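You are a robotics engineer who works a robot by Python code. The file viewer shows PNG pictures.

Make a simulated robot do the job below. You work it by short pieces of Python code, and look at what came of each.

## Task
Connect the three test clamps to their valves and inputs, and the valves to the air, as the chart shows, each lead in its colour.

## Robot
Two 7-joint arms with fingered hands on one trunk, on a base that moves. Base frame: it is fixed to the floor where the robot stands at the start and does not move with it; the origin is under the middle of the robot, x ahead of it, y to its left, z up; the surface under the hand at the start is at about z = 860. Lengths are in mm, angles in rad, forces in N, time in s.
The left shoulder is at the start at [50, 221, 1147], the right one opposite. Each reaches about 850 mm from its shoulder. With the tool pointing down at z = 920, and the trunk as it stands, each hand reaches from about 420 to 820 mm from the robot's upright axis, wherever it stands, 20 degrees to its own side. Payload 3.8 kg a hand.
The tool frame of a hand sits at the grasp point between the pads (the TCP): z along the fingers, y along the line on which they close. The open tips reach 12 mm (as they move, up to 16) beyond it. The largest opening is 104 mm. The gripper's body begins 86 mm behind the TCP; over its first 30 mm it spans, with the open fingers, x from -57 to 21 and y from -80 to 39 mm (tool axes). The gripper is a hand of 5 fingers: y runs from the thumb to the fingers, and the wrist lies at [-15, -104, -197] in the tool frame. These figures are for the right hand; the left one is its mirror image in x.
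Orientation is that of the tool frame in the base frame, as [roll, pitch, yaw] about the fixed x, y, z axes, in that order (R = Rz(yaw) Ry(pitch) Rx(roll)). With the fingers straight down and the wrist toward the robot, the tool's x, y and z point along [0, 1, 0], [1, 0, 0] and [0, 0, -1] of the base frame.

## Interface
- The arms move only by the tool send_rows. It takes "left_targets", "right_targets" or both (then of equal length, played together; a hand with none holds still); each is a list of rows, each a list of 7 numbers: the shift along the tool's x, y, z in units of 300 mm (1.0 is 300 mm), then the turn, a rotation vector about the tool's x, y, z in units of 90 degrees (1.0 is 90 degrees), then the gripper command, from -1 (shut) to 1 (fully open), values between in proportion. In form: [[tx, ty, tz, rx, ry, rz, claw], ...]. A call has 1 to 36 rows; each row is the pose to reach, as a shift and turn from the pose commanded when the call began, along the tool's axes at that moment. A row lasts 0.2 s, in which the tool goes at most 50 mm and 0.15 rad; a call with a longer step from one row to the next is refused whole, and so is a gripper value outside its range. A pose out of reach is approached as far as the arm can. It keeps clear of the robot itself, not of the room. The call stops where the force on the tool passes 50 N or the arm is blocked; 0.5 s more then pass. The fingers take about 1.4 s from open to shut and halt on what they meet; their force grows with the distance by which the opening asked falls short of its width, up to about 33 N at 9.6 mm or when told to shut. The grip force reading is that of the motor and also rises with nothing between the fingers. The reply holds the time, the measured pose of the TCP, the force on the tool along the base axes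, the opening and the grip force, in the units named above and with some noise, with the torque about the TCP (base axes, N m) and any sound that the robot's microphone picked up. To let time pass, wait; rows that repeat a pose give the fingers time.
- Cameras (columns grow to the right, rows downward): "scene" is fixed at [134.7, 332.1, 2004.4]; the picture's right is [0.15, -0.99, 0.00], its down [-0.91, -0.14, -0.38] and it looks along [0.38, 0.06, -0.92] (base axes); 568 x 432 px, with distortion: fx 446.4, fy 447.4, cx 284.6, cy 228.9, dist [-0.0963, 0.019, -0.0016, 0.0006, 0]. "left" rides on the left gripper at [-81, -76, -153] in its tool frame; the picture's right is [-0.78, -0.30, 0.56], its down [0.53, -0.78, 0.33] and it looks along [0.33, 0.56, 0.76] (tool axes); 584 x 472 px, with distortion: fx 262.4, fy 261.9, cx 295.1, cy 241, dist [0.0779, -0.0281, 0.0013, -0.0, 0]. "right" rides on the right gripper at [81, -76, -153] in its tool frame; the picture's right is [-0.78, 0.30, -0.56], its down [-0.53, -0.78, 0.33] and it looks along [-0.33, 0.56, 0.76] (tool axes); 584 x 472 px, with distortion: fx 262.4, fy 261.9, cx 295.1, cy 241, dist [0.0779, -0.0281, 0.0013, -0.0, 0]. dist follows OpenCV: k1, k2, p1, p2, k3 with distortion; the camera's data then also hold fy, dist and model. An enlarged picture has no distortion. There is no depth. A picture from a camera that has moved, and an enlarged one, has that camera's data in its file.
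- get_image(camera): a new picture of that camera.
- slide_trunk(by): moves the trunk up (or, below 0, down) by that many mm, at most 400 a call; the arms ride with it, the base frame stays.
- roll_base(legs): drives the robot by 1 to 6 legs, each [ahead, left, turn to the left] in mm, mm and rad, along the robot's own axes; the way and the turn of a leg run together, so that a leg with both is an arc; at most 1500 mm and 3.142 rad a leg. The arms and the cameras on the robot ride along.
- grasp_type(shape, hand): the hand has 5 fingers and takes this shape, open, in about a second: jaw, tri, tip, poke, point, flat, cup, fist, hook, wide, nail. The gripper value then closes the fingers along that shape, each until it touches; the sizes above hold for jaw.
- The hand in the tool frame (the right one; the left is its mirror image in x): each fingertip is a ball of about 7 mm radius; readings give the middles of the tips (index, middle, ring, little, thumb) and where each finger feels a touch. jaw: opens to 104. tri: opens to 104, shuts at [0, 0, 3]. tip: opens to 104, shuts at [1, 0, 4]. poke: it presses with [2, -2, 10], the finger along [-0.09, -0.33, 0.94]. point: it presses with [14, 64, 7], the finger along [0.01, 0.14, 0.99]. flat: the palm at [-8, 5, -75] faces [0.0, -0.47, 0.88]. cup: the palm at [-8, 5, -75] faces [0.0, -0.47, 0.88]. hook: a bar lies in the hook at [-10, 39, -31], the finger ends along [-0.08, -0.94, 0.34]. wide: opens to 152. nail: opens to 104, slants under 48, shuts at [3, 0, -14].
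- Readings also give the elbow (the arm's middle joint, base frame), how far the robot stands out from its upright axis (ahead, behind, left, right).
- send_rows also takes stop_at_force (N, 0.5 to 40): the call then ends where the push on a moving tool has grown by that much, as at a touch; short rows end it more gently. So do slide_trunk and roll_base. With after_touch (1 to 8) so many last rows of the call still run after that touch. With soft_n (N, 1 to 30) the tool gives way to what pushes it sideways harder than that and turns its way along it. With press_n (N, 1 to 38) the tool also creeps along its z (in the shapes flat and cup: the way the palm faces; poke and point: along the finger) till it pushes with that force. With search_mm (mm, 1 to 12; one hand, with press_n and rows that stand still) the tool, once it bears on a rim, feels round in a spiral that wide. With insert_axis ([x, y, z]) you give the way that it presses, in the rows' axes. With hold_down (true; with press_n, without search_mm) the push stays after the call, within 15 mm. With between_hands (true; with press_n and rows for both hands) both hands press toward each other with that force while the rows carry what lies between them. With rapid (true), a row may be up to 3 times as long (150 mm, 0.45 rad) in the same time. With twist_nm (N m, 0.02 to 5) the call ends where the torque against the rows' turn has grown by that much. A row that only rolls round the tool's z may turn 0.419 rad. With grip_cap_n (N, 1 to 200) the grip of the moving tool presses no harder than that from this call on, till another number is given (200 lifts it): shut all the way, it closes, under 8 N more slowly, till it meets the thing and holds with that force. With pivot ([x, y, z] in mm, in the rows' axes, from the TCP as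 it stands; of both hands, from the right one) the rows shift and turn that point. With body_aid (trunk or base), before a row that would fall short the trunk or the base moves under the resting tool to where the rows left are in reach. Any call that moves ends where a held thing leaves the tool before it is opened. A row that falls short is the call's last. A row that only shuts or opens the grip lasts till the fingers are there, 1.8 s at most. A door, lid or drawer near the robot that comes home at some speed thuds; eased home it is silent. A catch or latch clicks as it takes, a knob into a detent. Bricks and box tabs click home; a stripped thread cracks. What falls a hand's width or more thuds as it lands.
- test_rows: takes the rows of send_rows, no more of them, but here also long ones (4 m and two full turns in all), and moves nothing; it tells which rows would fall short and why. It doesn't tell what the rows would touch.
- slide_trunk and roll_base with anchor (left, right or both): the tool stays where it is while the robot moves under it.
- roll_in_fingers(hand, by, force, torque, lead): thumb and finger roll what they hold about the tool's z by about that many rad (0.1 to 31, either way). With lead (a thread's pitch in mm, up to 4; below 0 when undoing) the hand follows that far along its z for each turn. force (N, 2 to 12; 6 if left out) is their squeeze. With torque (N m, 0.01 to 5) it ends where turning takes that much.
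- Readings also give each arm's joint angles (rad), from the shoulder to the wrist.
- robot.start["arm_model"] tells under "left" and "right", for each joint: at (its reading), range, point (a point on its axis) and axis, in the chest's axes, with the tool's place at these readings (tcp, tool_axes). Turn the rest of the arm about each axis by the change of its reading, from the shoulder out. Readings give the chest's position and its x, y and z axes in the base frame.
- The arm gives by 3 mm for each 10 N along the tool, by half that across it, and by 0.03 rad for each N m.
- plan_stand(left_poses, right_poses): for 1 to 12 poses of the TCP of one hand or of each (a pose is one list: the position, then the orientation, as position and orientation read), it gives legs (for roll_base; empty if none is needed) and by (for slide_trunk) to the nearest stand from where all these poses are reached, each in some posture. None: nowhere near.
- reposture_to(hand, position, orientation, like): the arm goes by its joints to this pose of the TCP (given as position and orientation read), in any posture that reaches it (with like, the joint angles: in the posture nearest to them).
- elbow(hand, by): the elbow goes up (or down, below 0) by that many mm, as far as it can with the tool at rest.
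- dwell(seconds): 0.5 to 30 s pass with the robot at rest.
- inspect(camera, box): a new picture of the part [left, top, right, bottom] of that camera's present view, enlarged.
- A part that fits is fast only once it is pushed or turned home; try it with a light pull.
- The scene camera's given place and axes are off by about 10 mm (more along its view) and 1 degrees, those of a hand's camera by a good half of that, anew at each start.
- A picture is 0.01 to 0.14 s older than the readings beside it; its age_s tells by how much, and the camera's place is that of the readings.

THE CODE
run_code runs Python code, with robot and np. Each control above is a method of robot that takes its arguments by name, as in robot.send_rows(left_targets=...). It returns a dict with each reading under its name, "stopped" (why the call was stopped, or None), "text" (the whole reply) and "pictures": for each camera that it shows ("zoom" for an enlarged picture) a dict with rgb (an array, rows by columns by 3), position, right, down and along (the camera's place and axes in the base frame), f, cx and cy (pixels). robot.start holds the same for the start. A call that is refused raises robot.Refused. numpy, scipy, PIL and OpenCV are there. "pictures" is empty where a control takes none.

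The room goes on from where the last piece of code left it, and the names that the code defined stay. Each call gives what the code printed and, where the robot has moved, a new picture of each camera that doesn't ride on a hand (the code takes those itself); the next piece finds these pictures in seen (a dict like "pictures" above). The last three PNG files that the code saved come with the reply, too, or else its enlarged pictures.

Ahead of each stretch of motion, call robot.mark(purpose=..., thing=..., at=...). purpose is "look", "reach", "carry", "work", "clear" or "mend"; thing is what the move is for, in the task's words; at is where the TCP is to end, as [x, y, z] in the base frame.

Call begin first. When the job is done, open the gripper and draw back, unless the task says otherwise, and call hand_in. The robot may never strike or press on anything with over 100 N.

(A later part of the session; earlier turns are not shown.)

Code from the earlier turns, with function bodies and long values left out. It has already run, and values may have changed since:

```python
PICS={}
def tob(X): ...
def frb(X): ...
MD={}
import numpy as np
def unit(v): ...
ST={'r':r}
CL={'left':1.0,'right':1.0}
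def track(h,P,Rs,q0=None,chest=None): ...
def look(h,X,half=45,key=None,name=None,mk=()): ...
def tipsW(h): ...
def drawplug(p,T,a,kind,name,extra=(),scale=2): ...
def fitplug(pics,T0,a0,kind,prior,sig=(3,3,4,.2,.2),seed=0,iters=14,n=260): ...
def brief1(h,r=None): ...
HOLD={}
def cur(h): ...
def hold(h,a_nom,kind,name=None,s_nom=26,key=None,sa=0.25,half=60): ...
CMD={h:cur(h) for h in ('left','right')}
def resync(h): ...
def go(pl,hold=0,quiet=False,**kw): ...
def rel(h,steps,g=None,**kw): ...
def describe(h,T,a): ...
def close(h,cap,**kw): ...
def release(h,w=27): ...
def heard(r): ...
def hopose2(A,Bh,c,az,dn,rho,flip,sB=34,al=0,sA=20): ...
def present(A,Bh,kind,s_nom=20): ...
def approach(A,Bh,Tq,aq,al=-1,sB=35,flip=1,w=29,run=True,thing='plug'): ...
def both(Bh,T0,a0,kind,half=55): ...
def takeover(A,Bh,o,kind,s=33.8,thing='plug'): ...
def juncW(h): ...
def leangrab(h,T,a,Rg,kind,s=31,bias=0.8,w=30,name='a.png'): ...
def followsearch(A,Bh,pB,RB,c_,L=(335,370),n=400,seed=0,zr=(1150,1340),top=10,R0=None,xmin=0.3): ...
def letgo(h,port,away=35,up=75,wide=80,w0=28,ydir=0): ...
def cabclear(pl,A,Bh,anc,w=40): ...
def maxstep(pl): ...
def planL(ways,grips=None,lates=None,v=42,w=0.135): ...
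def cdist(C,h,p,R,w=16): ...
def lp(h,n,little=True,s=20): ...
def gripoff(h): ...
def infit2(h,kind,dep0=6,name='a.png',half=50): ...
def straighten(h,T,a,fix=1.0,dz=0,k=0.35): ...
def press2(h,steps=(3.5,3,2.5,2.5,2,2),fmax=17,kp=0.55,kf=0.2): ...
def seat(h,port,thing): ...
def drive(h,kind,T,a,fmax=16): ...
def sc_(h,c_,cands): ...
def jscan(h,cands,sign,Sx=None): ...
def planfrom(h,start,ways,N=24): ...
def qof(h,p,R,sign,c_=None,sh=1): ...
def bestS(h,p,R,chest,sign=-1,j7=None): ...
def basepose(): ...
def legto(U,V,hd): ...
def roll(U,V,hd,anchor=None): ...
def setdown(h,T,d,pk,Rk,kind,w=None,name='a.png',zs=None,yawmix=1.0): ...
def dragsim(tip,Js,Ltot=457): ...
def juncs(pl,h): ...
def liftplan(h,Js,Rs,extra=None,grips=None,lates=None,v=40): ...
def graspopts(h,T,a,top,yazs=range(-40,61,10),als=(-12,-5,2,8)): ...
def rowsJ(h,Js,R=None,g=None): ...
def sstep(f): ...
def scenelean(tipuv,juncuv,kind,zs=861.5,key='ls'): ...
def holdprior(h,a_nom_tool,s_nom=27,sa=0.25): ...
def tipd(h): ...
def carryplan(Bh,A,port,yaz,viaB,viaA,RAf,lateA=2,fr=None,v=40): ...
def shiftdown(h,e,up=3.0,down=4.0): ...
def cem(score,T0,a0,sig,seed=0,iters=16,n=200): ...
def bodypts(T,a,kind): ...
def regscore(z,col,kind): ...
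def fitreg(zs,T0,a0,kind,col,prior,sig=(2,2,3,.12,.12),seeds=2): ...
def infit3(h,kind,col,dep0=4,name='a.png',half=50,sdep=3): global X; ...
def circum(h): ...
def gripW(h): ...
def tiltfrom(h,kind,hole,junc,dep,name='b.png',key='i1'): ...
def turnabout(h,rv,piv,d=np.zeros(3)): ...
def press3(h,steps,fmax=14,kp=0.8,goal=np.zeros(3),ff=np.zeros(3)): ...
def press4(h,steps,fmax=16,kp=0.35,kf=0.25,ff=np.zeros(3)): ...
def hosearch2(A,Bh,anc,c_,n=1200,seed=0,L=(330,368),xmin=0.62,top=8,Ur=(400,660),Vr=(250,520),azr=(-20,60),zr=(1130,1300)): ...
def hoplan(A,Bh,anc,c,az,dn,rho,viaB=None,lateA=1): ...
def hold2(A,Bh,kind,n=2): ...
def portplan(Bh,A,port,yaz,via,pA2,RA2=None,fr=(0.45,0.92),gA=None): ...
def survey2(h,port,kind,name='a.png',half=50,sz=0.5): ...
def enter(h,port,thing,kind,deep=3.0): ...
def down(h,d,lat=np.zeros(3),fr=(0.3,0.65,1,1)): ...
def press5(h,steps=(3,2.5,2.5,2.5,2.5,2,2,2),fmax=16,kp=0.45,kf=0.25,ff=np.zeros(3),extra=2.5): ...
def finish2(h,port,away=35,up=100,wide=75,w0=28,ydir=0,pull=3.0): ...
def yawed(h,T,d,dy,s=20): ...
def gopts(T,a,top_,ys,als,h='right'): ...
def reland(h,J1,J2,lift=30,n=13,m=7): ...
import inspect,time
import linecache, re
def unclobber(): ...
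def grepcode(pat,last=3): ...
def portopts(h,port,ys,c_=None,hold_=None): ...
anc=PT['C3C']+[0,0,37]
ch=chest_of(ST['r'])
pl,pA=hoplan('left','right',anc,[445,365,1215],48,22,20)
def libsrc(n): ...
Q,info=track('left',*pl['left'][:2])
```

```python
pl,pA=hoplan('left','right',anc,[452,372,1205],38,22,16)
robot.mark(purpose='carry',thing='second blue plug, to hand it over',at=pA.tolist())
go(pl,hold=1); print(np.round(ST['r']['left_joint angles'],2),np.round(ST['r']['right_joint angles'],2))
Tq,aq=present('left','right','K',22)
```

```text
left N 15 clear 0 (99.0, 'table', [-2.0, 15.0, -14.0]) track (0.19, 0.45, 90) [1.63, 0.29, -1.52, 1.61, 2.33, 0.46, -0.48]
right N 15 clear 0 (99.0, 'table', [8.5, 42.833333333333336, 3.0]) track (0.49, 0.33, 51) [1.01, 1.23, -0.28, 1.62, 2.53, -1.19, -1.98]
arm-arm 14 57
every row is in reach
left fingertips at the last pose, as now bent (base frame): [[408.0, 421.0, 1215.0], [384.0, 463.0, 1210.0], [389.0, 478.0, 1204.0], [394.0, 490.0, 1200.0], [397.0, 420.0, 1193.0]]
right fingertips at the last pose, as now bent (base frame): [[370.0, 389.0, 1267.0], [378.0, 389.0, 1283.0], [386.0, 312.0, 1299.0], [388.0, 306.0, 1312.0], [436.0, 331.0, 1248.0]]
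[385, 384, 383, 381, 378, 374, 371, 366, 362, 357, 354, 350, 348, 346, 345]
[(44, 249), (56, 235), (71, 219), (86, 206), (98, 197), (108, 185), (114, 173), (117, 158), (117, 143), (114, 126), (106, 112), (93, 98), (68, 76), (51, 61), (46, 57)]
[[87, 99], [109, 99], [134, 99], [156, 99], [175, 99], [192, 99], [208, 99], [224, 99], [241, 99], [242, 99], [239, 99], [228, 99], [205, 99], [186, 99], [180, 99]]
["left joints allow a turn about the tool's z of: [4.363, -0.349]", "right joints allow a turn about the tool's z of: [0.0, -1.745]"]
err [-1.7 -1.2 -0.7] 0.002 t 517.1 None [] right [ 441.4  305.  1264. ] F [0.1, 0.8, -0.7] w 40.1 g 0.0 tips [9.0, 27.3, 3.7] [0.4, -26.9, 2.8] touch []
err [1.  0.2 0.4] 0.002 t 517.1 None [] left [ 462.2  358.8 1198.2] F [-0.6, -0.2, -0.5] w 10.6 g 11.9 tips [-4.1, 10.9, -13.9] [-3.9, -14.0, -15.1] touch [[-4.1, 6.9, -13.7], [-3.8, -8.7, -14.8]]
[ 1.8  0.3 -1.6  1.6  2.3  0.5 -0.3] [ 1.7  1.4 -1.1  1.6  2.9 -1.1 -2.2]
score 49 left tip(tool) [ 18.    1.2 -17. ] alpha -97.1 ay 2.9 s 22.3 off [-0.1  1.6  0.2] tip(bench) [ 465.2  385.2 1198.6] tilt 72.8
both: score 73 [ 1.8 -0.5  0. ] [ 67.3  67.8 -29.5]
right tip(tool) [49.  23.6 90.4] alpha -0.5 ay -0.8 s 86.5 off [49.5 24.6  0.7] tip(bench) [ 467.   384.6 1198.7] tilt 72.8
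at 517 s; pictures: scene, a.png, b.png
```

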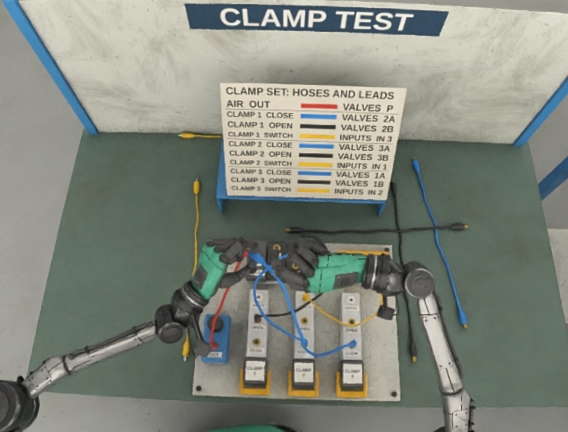

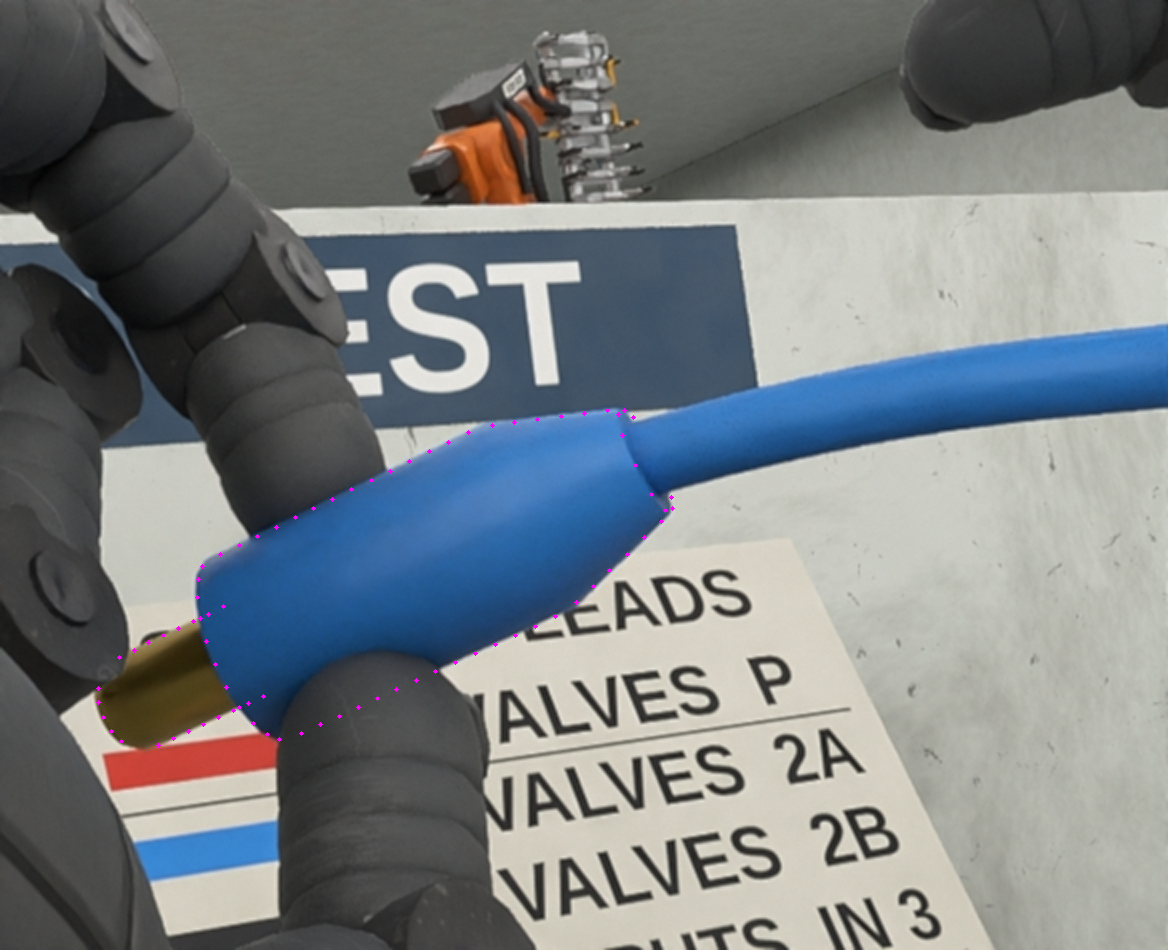

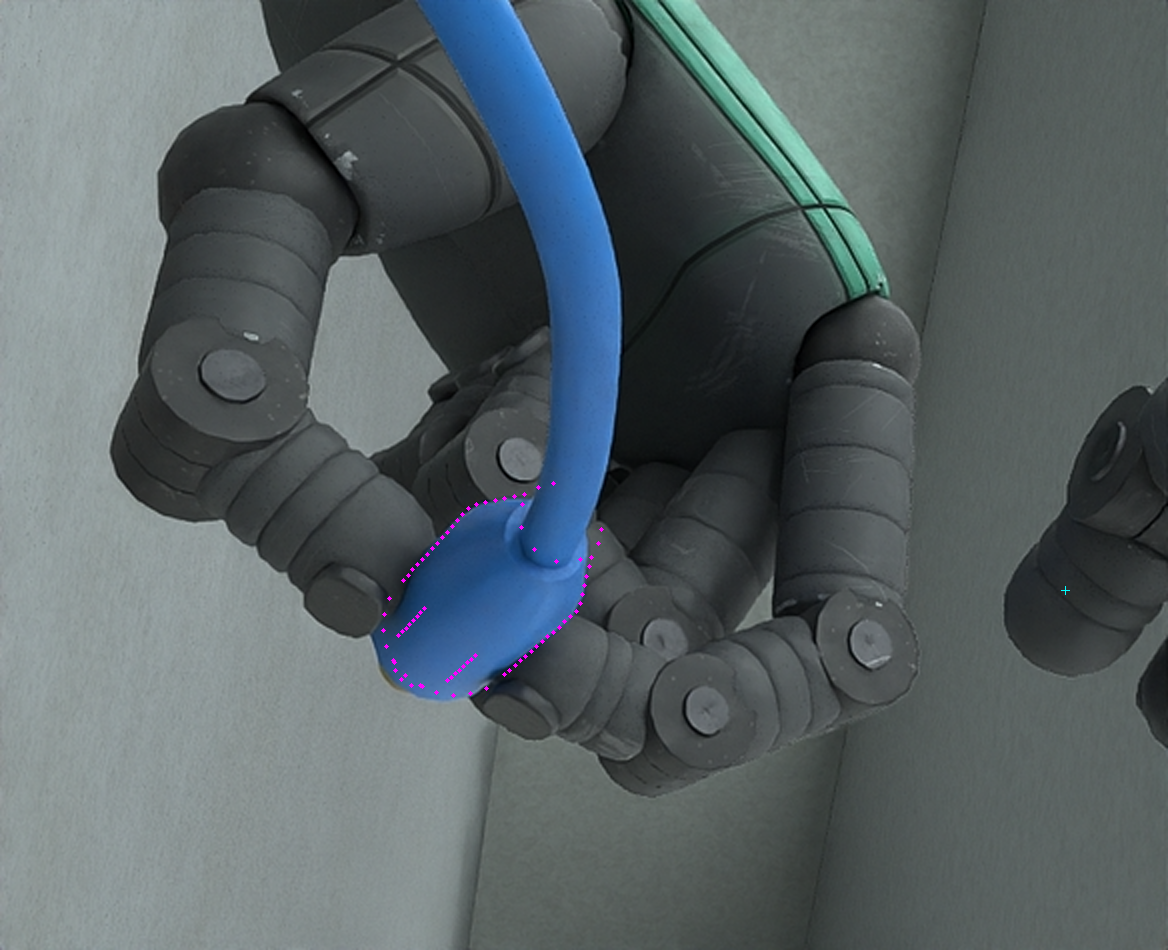

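```python
pl=approach('left','right',Tq,aq,run=False,sB=36)
```

```text
right N 8 clear 0 (99.0, 'table', [8.5, 26.017857142857146, 3.0]) track (0.64, 0.07, 57) [0.87, 1.2, -0.29, 1.78, 2.48, -1.01, -2.02]
arm-arm 7 9
every row is in reach
right fingertips at the last pose, as now bent (base frame): [[375.0, 431.0, 1209.0], [382.0, 432.0, 1225.0], [379.0, 366.0, 1248.0], [381.0, 360.0, 1259.0], [416.0, 395.0, 1201.0]]
at 517 s; pictures: scene
```

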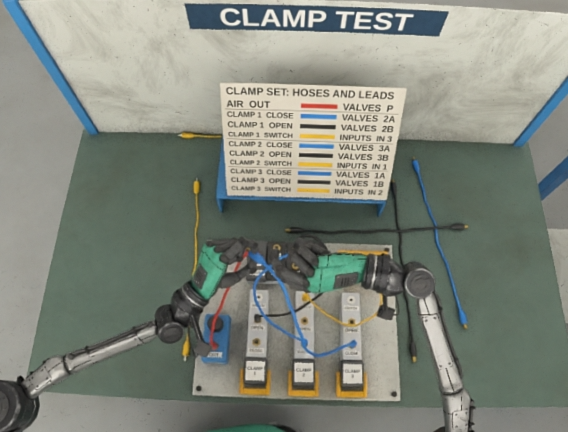

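```python
pl=approach('left','right',Tq,aq,sB=35,thing='second blue plug')
o=both('right',Tq,aq,'K'); print(np.round(ST['r']['right_joint angles'],2))
```

```text
right N 8 clear 0 (99.0, 'table', [8.5, 26.017857142857146, 3.0]) track (0.63, 0.07, 57) [0.88, 1.2, -0.3, 1.78, 2.48, -1.01, -2.02]
arm-arm 7 9
every row is in reach
right fingertips at the last pose, as now bent (base frame): [[375.0, 432.0, 1209.0], [383.0, 433.0, 1225.0], [379.0, 367.0, 1248.0], [381.0, 361.0, 1259.0], [417.0, 396.0, 1201.0]]
["right joints allow a turn about the tool's z of: [0.0, -1.92]"]
err [-2.  -2.4  2.4] 0.009 t 519.1 None [] right [ 441.1  361.6 1208.5] F [-1.4, 0.0, 0.2] w 30.2 g 0.1 tips [9.7, 21.6, 4.2] [0.4, -22.0, 3.2] touch []
t 519.1 None [] left [ 462.1  358.9 1198.6] F [-0.7, 0.3, 0.4] w 10.6 g 12.2 tips [-4.1, 10.9, -13.9] [-3.9, -14.0, -15.1] touch [[-4.3, 7.7, -14.0], [-3.0, -9.1, -15.0]]
score 39 right tip(tool) [-3.1  0.2 35.5] alpha -1.6 ay -0.9 s 32.2 off [-2.5  1.1 -0.1] tip(bench) [ 467.8  384.5 1198.9] tilt 73.2
score 27 right tip(tool) [-6.9  4.3 32.6] alpha -8.0 ay 7.9 s 30.3 off [-3.1  0.5 -0.5] tip(bench) [ 465.1  385.4 1204.5] tilt 82.2
[ 1.6  1.4 -1.1  1.8  2.9 -0.9 -2.3]
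at 520 s; pictures: scene, a.png, b.png
```

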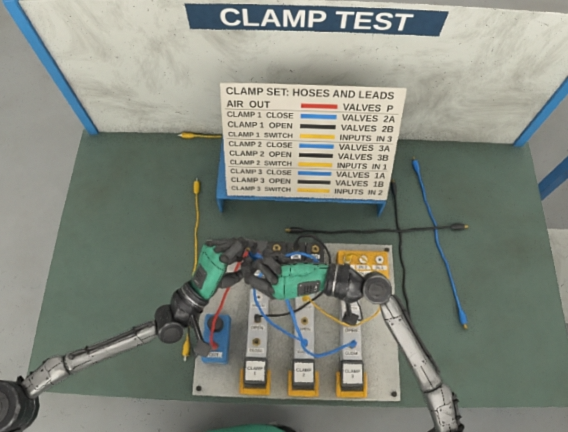

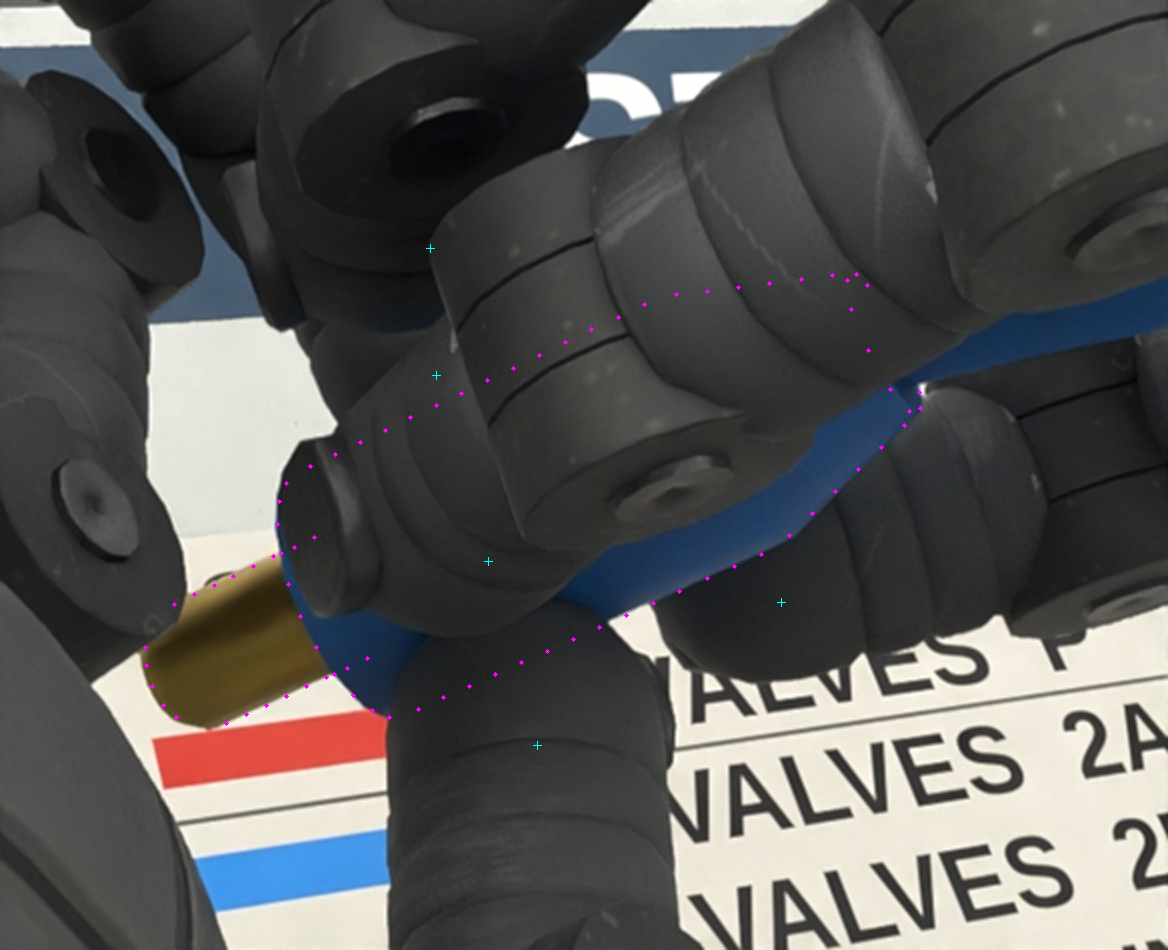

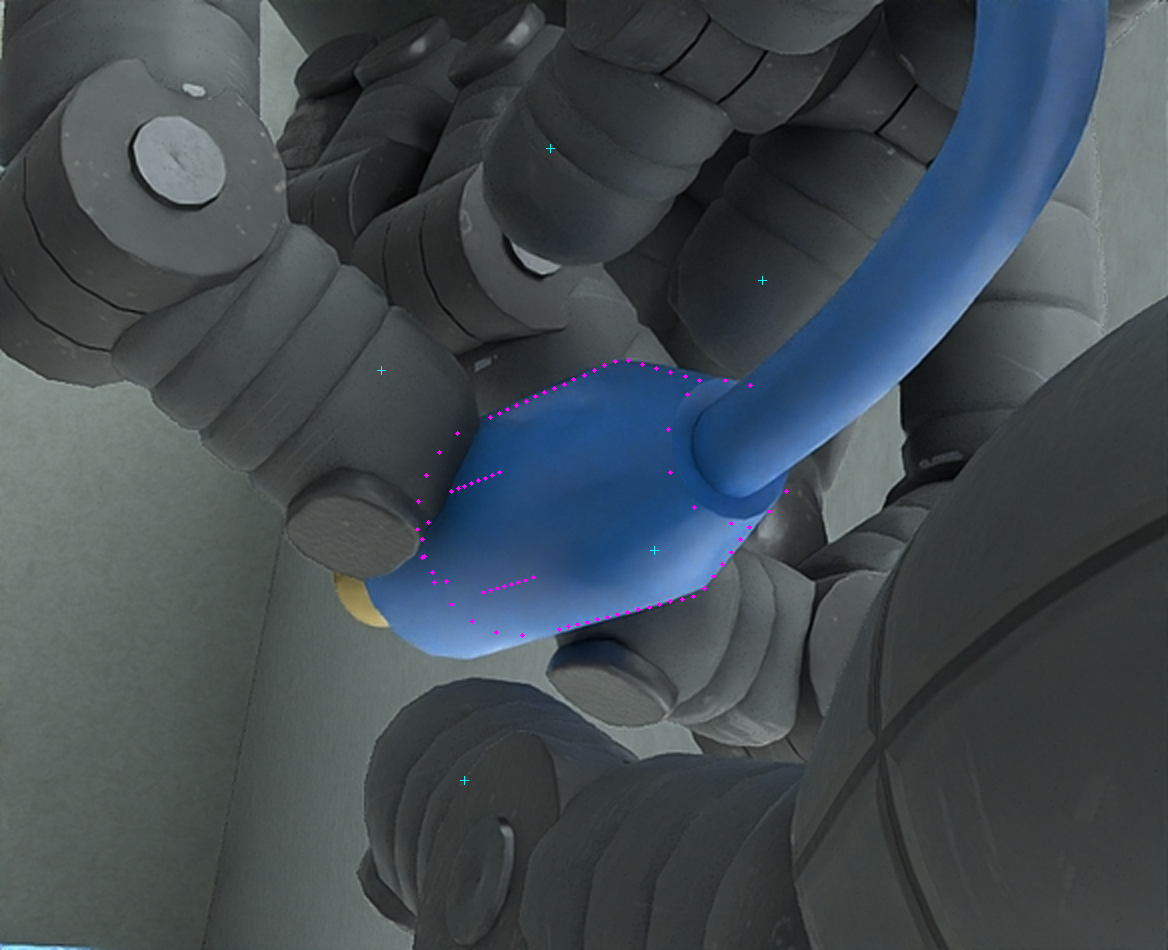

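```python
T0,a0=o['left']
T1,a1,sc,sd=fitplug([PICS['zright']],T0,a0,'K',lambda T_,a_:[(T_-T0)@a0/1.0]+list((T_-a_*20-T0+a0*20)/2.0)+list((a_-a0)/0.05),sig=(1.5,1.5,1.5,.04,.04)); print(sc); describe('right',T1,a1)
drawplug(PICS['zright'],T1,a1,'K','b.png',list(tipsW('right')[[0,1,4]]))
```

```text
30.641243523936208
right tip(tool) [-2.2 -0.8 35.5] alpha -0.5 ay -0.5 s 32.2 off [-2.3 -0.1 -0. ] tip(bench) [ 468.1  383.8 1197.8] tilt 72.3
at 520 s; pictures: b.png
```

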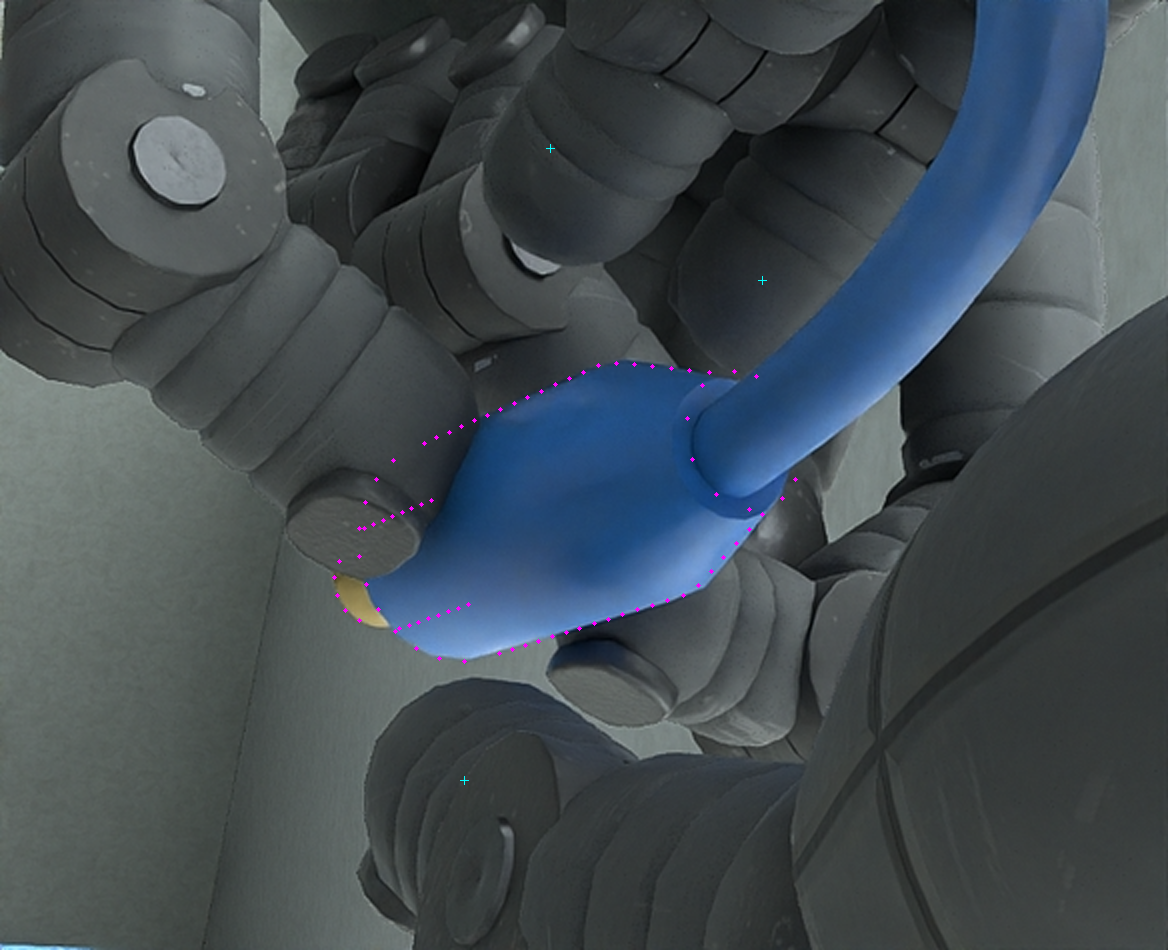

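```python
o['right']=(T1,a1)
ok=takeover('left','right',o,'K',s=33,thing='second blue plug'); print(ok,circum('right'))
if ok: hold2('left','right','K')
```

```text
corr [-2.4 -0.7 -0.8]
["right joints allow a turn about the tool's z of: [0.0, -1.92]"]
err [-2.5 -2.4  0.9] 0.006 t 520.2 None [] right [ 442.1  359.9 1211.8] F [0.3, 0.1, 0.0] w 30.2 g 0.1 tips [9.7, 21.6, 4.2] [0.4, -22.0, 3.2] touch []
   moved [ 1.4 -1.2  3.7]
t 521.7 None [] right [ 442.1  360.  1211.8] F [0.1, 0.8, 0.1] w 12.2 g 0.1 tips [9.2, 13.1, 4.2] [-0.8, -16.2, 2.6] touch [[7.1, 6.3, 4.2]]
t 521.7 None [] left [ 462.2  358.9 1198.5] F [0.3, -0.7, -0.4] w 10.6 g 11.6 tips [-4.1, 10.9, -13.9] [-3.9, -14.0, -15.1] touch [[-4.0, 7.0, -14.3], [-3.9, -8.5, -15.0]]
False (array([ 2.1, -0.8,  3.6]), np.float64(15.639845565657831))
at 522 s; pictures: scene
```

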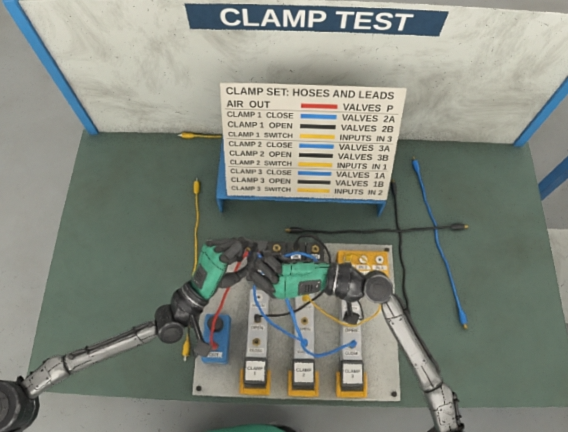

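```python
print(ST['r']['text']); print(CL)
za=look('left',T0-a0*30,55,'zl'); zb=look('right',T0-a0*30,55,'zr')
drawplug(za,T0,a0,'K','a.png'); drawplug(zb,T1,a1,'K','b.png',list(tipsW('right')[[0,1,4]]))
```

```text
time: 521.7
left_position: [415.3, 412.2, 1198.5]
left_orientation: [1.849, 0.386, 0.783]
left_ft_force: [0.3, -0.7, -0.4]
left_mean force: [0.02, -0.18, -0.04]
left_ft_torque: [0.04, 0.0, 0.0]
left_width: 10.6
left_grip_force: 11.6
left_shape: nail
left_fingertips: [[-4.1, 10.9, -13.9], [9.4, -1.4, -58.9], [25.3, -4.5, -65.6], [36.8, -5.1, -71.1], [-3.9, -14.0, -15.1]]
left_touch: [[-4.0, 7.0, -14.3], -, -, -, [-3.9, -8.5, -15.0]]
left_joint angles: [1.752, 0.284, -1.649, 1.6, 2.313, 0.532, -0.333]
left_elbow: [52.3, 823.2, 1171.6]
right_position: [395.3, 410.9, 1211.8]
right_orientation: [2.368, 1.121, -3.048]
right_ft_force: [0.1, 0.8, 0.1]
right_mean force: [-0.14, 0.0, 0.0]
right_ft_torque: [0.03, -0.01, -0.02]
right_width: 12.2
right_grip_force: 0.1
right_shape: tri
right_fingertips: [[9.2, 13.1, 4.2], [-9.1, 10.1, 4.0], [-25.5, -7.1, -54.4], [-37.0, -7.7, -62.4], [-0.8, -16.2, 2.6]]
right_touch: [[7.1, 6.3, 4.2], -, -, -, -]
right_joint angles: [1.552, 1.396, -1.134, 1.765, 2.845, -0.904, -2.265]
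right_elbow: [97.8, 16.9, 1160.1]
right joints allow a turn about the tool's z of: [0.0, -1.92]
trunk travel left (down, up): [-236.0, 220.0]
robot x, y, heading: [-178.6, 460.3, 0.317]
stands out: [585.0, 355.0, 335.0, 568.0]
chest position: [-170.1, 459.5, 1164.7]
chest axes: [[0.9416, 0.3114, -0.1279], [-0.314, 0.9494, 0.0001], [0.1215, 0.04, 0.9918]]
{'left': -1.0, 'right': -1}
at 522 s; pictures: a.png, b.png
```

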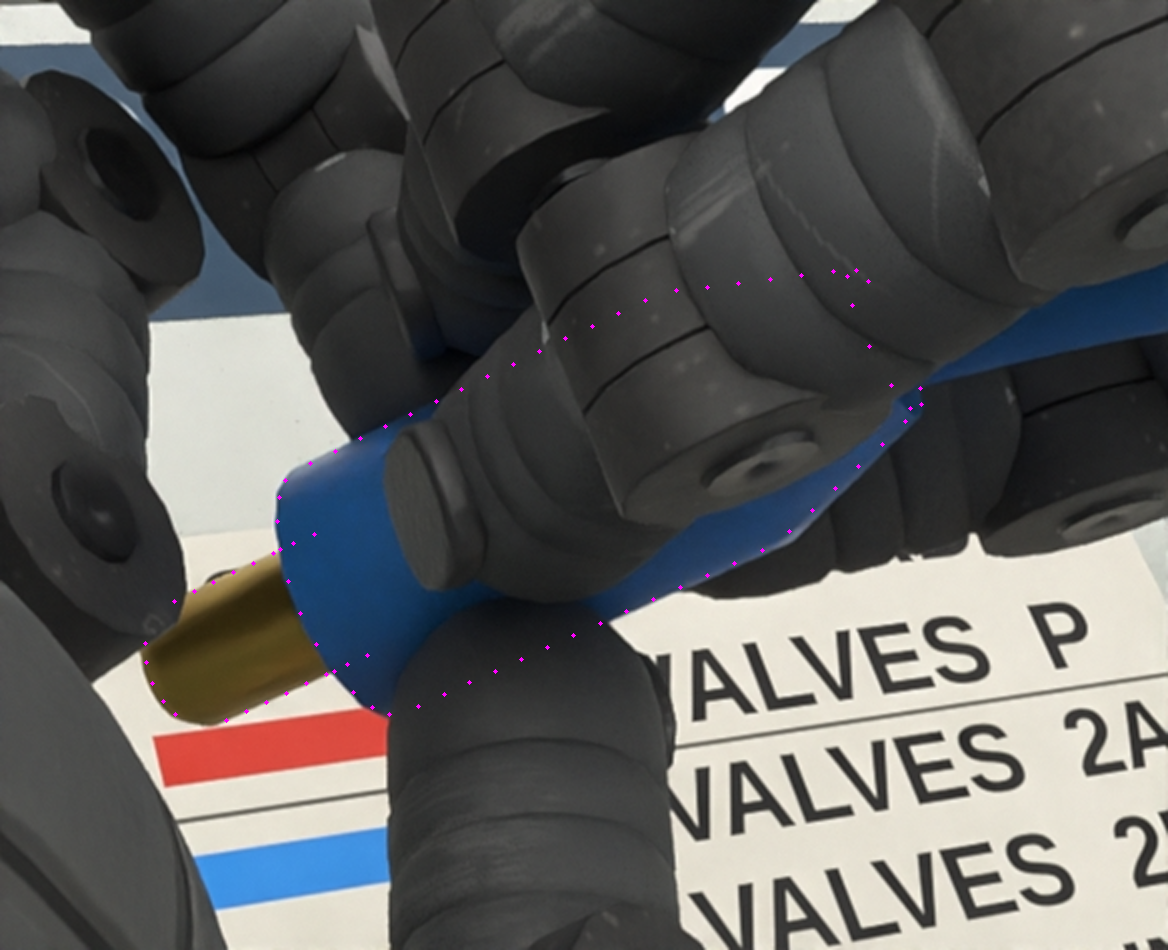

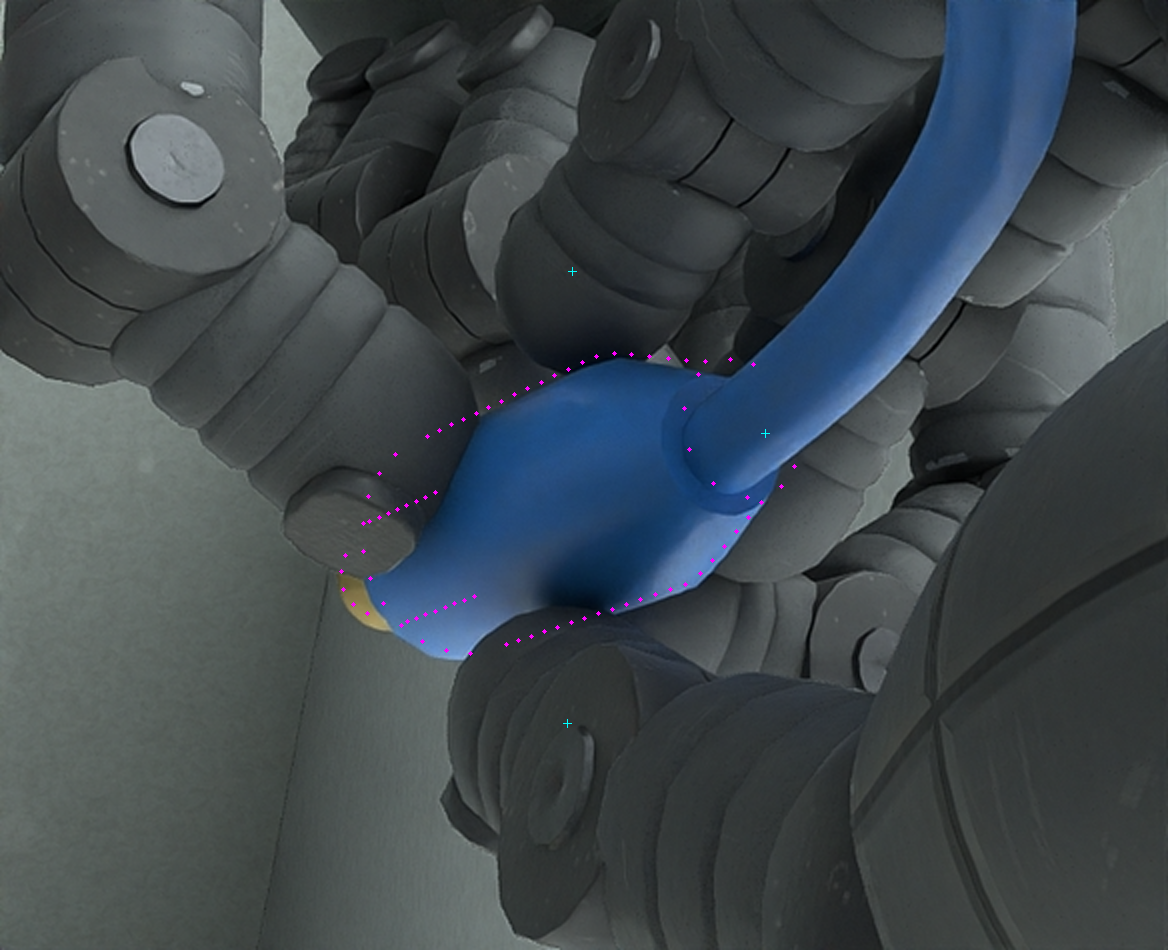

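```python
close('right',18); brief1('left'); print(circum('right'))
```

```text
t 522.6 None [] right [ 442.2  360.1 1212.1] F [-0.3, 0.3, 0.9] w 10.4 g 17.6 tips [8.9, 12.1, 2.7] [-2.2, -11.1, 2.3] touch [[7.2, 8.0, 3.3], [-7.2, 2.8, 7.7], [0.6, -5.7, 2.1]]
t 522.6 None [] left [ 462.1  358.7 1198.1] F [0.3, 0.3, -1.1] w 10.6 g 8.6 tips [-4.1, 10.9, -13.9] [-3.9, -14.0, -15.1] touch [[-6.2, 9.1, -14.6], [-4.0, -8.8, -15.6]]
(array([3.2, 0.6, 2.7]), np.float64(12.86018967106221))
at 523 s; pictures: scene
```

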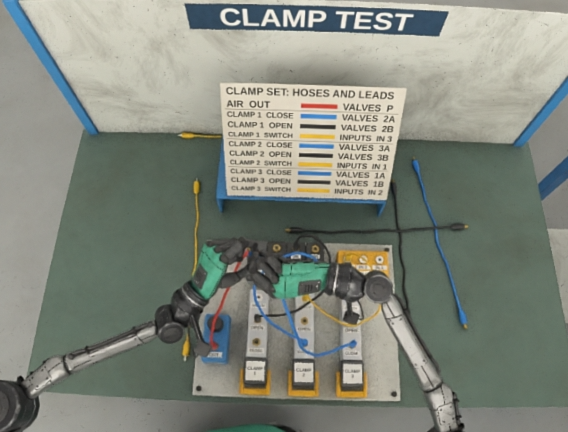

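```python
robot.mark(purpose='mend',thing='grip on the second blue plug',at=cur('right')[0].tolist())
release('right',21); print(tob(cur('right')[0]-CMD['right'][0]))
zb=look('right',T0-a0*30,55,'zright'); za=look('left',T0-a0*30,55,'zleft')
T0,a0,sc,sd=fitplug([za],T0,a0,'K',lambda T_,a_:list((T_-a_*20-T0+a0*20)/2.0)+list((a_-a0)/0.08),sig=(1.5,1.5,1.5,.04,.04)); print(sc); describe('right',T0,a0)
T1,a1,sc,sd=fitplug([zb],T0,a0,'K',lambda T_,a_:[(T_-T0)@a0/1.0]+list((T_-a_*20-T0+a0*20)/2.0)+list((a_-a0)/0.05),sig=(1.5,1.5,1.5,.04,.04)); print(sc); describe('right',T1,a1)
drawplug(za,T0,a0,'K','a.png');drawplug(zb,T1,a1,'K','b.png',list(tipsW('right')[[0,1,4]]))
```

```text
t 524.1 None [] right [ 442.1  360.  1211.8] F [-0.2, 0.6, -1.0] w 20.6 g 0.1 tips [9.5, 16.4, 3.5] [-0.2, -17.6, 3.9] touch []
[ 2.4  2.4 -1. ]
43.26541025798052
right tip(tool) [ 0.9  1.7 37.1] alpha -2.1 ay -0.0 s 33.2 off [2.  2.2 0.1] tip(bench) [ 467.6  385.5 1198.9] tilt 73.9
31.14245877368959
right tip(tool) [ 1.5 -0.8 37.4] alpha -0.9 ay -0.7 s 33.6 off [1.9 0.1 0. ] tip(bench) [ 469.   383.9 1197.5] tilt 72.5
at 524 s; pictures: scene, a.png, b.png
```

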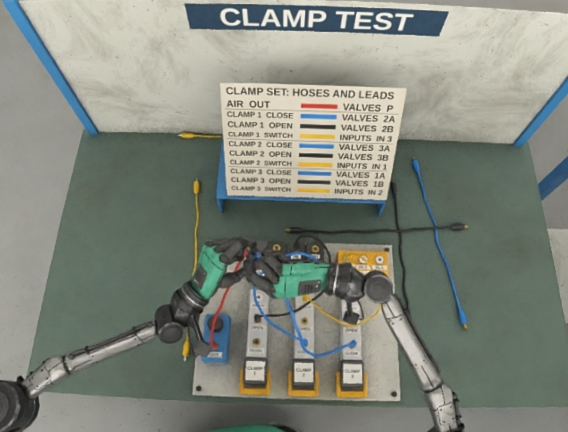

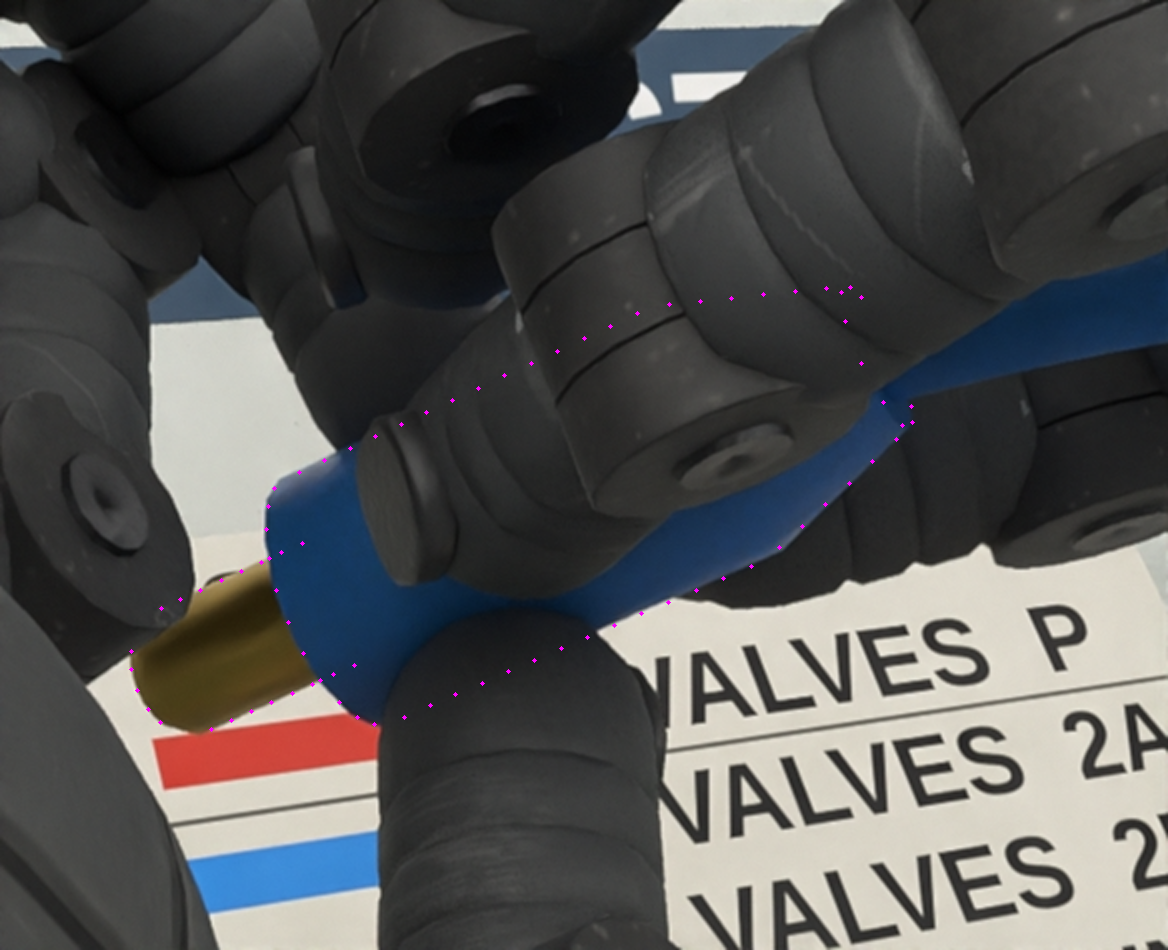

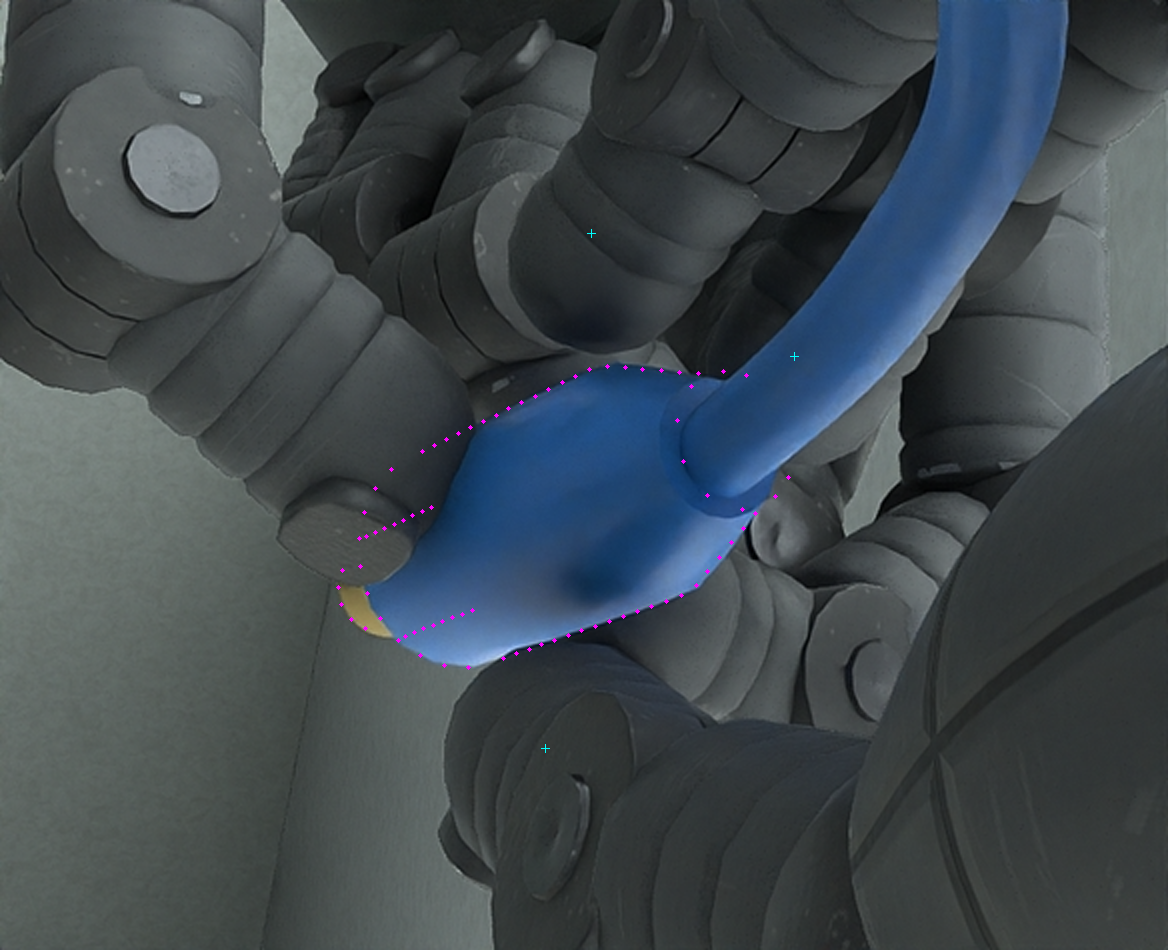

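```python
p0,R=cur('right'); e=R@[2.4,0.3,-0.6]
rel('right',[e*0.7,e]); d=R.T@(cur('right')[0]-p0); print('moved tool',d)
if d[0]<1.0:
    e=R@[1.2,0,0]; rel('right',[e,e]); d=R.T@(cur('right')[0]-p0); print('moved tool',d)
if d[0]<4.2:
    close('right',18)
    if ST['r']['right_grip_force']<9: close('right',18)
    brief1('left'); print(circum('right'))
```

```text
["right joints allow a turn about the tool's z of: [0.0, -1.92]"]
err [-2.3 -2.2  0.4] 0.005 t 524.8 None [] right [ 442.1  360.4 1210.3] F [0.7, -0.4, 0.0] w 21.1 g 0.1 tips [9.4, 16.8, 3.6] [-0.2, -17.6, 3.9] touch []
   moved [-1.7 -0.4 -1.3]
moved tool [ 1.9  0.4 -1. ]
t 525.9 None [] right [ 442.   360.6 1210.2] F [-0.9, 0.5, 0.6] w 9.3 g 12.6 tips [8.5, 10.5, 3.3] [0.4, -13.9, 1.6] touch [[6.0, 5.4, 3.6], [-5.6, 3.7, 6.2], [1.8, -8.0, 2.9]]
t 525.9 None [] left [ 462.3  358.7 1198.1] F [-0.6, -0.7, -0.3] w 10.5 g 12.2 tips [-4.4, 11.4, -13.4] [-4.0, -14.1, -15.3] touch [[-3.9, 7.1, -14.5], [-3.2, -9.5, -14.8]]
(array([ 1.3, -0.7,  2.9]), np.float64(13.263457915896375))
at 526 s; pictures: scene
```

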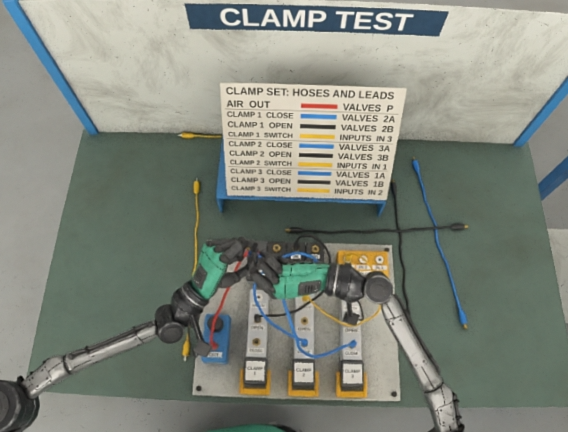

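```python
robot.mark(purpose='carry',thing='second blue plug',at=cur('right')[0].tolist())
release('left',30); brief1('right'); resync('left'); HOLD['right']=describe('right',(T0+T1)/2,unit(a0+a1)); hold2('left','right','K'); print(circum('right'),tipd('right'))
```

```text
t 527.6 None [] left [ 462.2  359.  1198.6] F [-0.6, 0.4, -0.5] w 31.3 g 0.0 tips [-1.8, 22.0, -13.6] [-2.4, -22.9, -14.6] touch []
t 527.6 None [] right [ 442.4  360.5 1209.8] F [-0.3, 0.4, 0.8] w 6.5 g 12.9 tips [9.5, 10.9, 4.4] [-0.9, -12.1, 2.3] touch [[8.5, 6.7, 4.0], [-3.7, 3.3, 5.7], [1.8, -6.4, 2.9]]
right tip(tool) [-1.1  0.3 38. ] alpha -1.5 ay -0.3 s 35.0 off [0.  2.6 0. ] tip(bench) [ 468.3  384.7 1198.2] tilt 73.2
score 74 right tip(tool) [-1.2 -2.1 38.4] alpha -4.4 ay -5.0 s 35.3 off [1.6 3.  0.4] tip(bench) [ 470.1  383.2 1197.4] tilt 74.5
score 69 right tip(tool) [-1.7 -2.1 38.4] alpha -5.2 ay -5.1 s 35.3 off [1.7 3.1 0.4] tip(bench) [ 470.3  383.2 1197.8] tilt 75.3
(array([ 3.3, -0.1,  3.1]), np.float64(12.67043431300994)) [12.8 10.6 13.3]
at 528 s; pictures: scene, a.png, b.png
```

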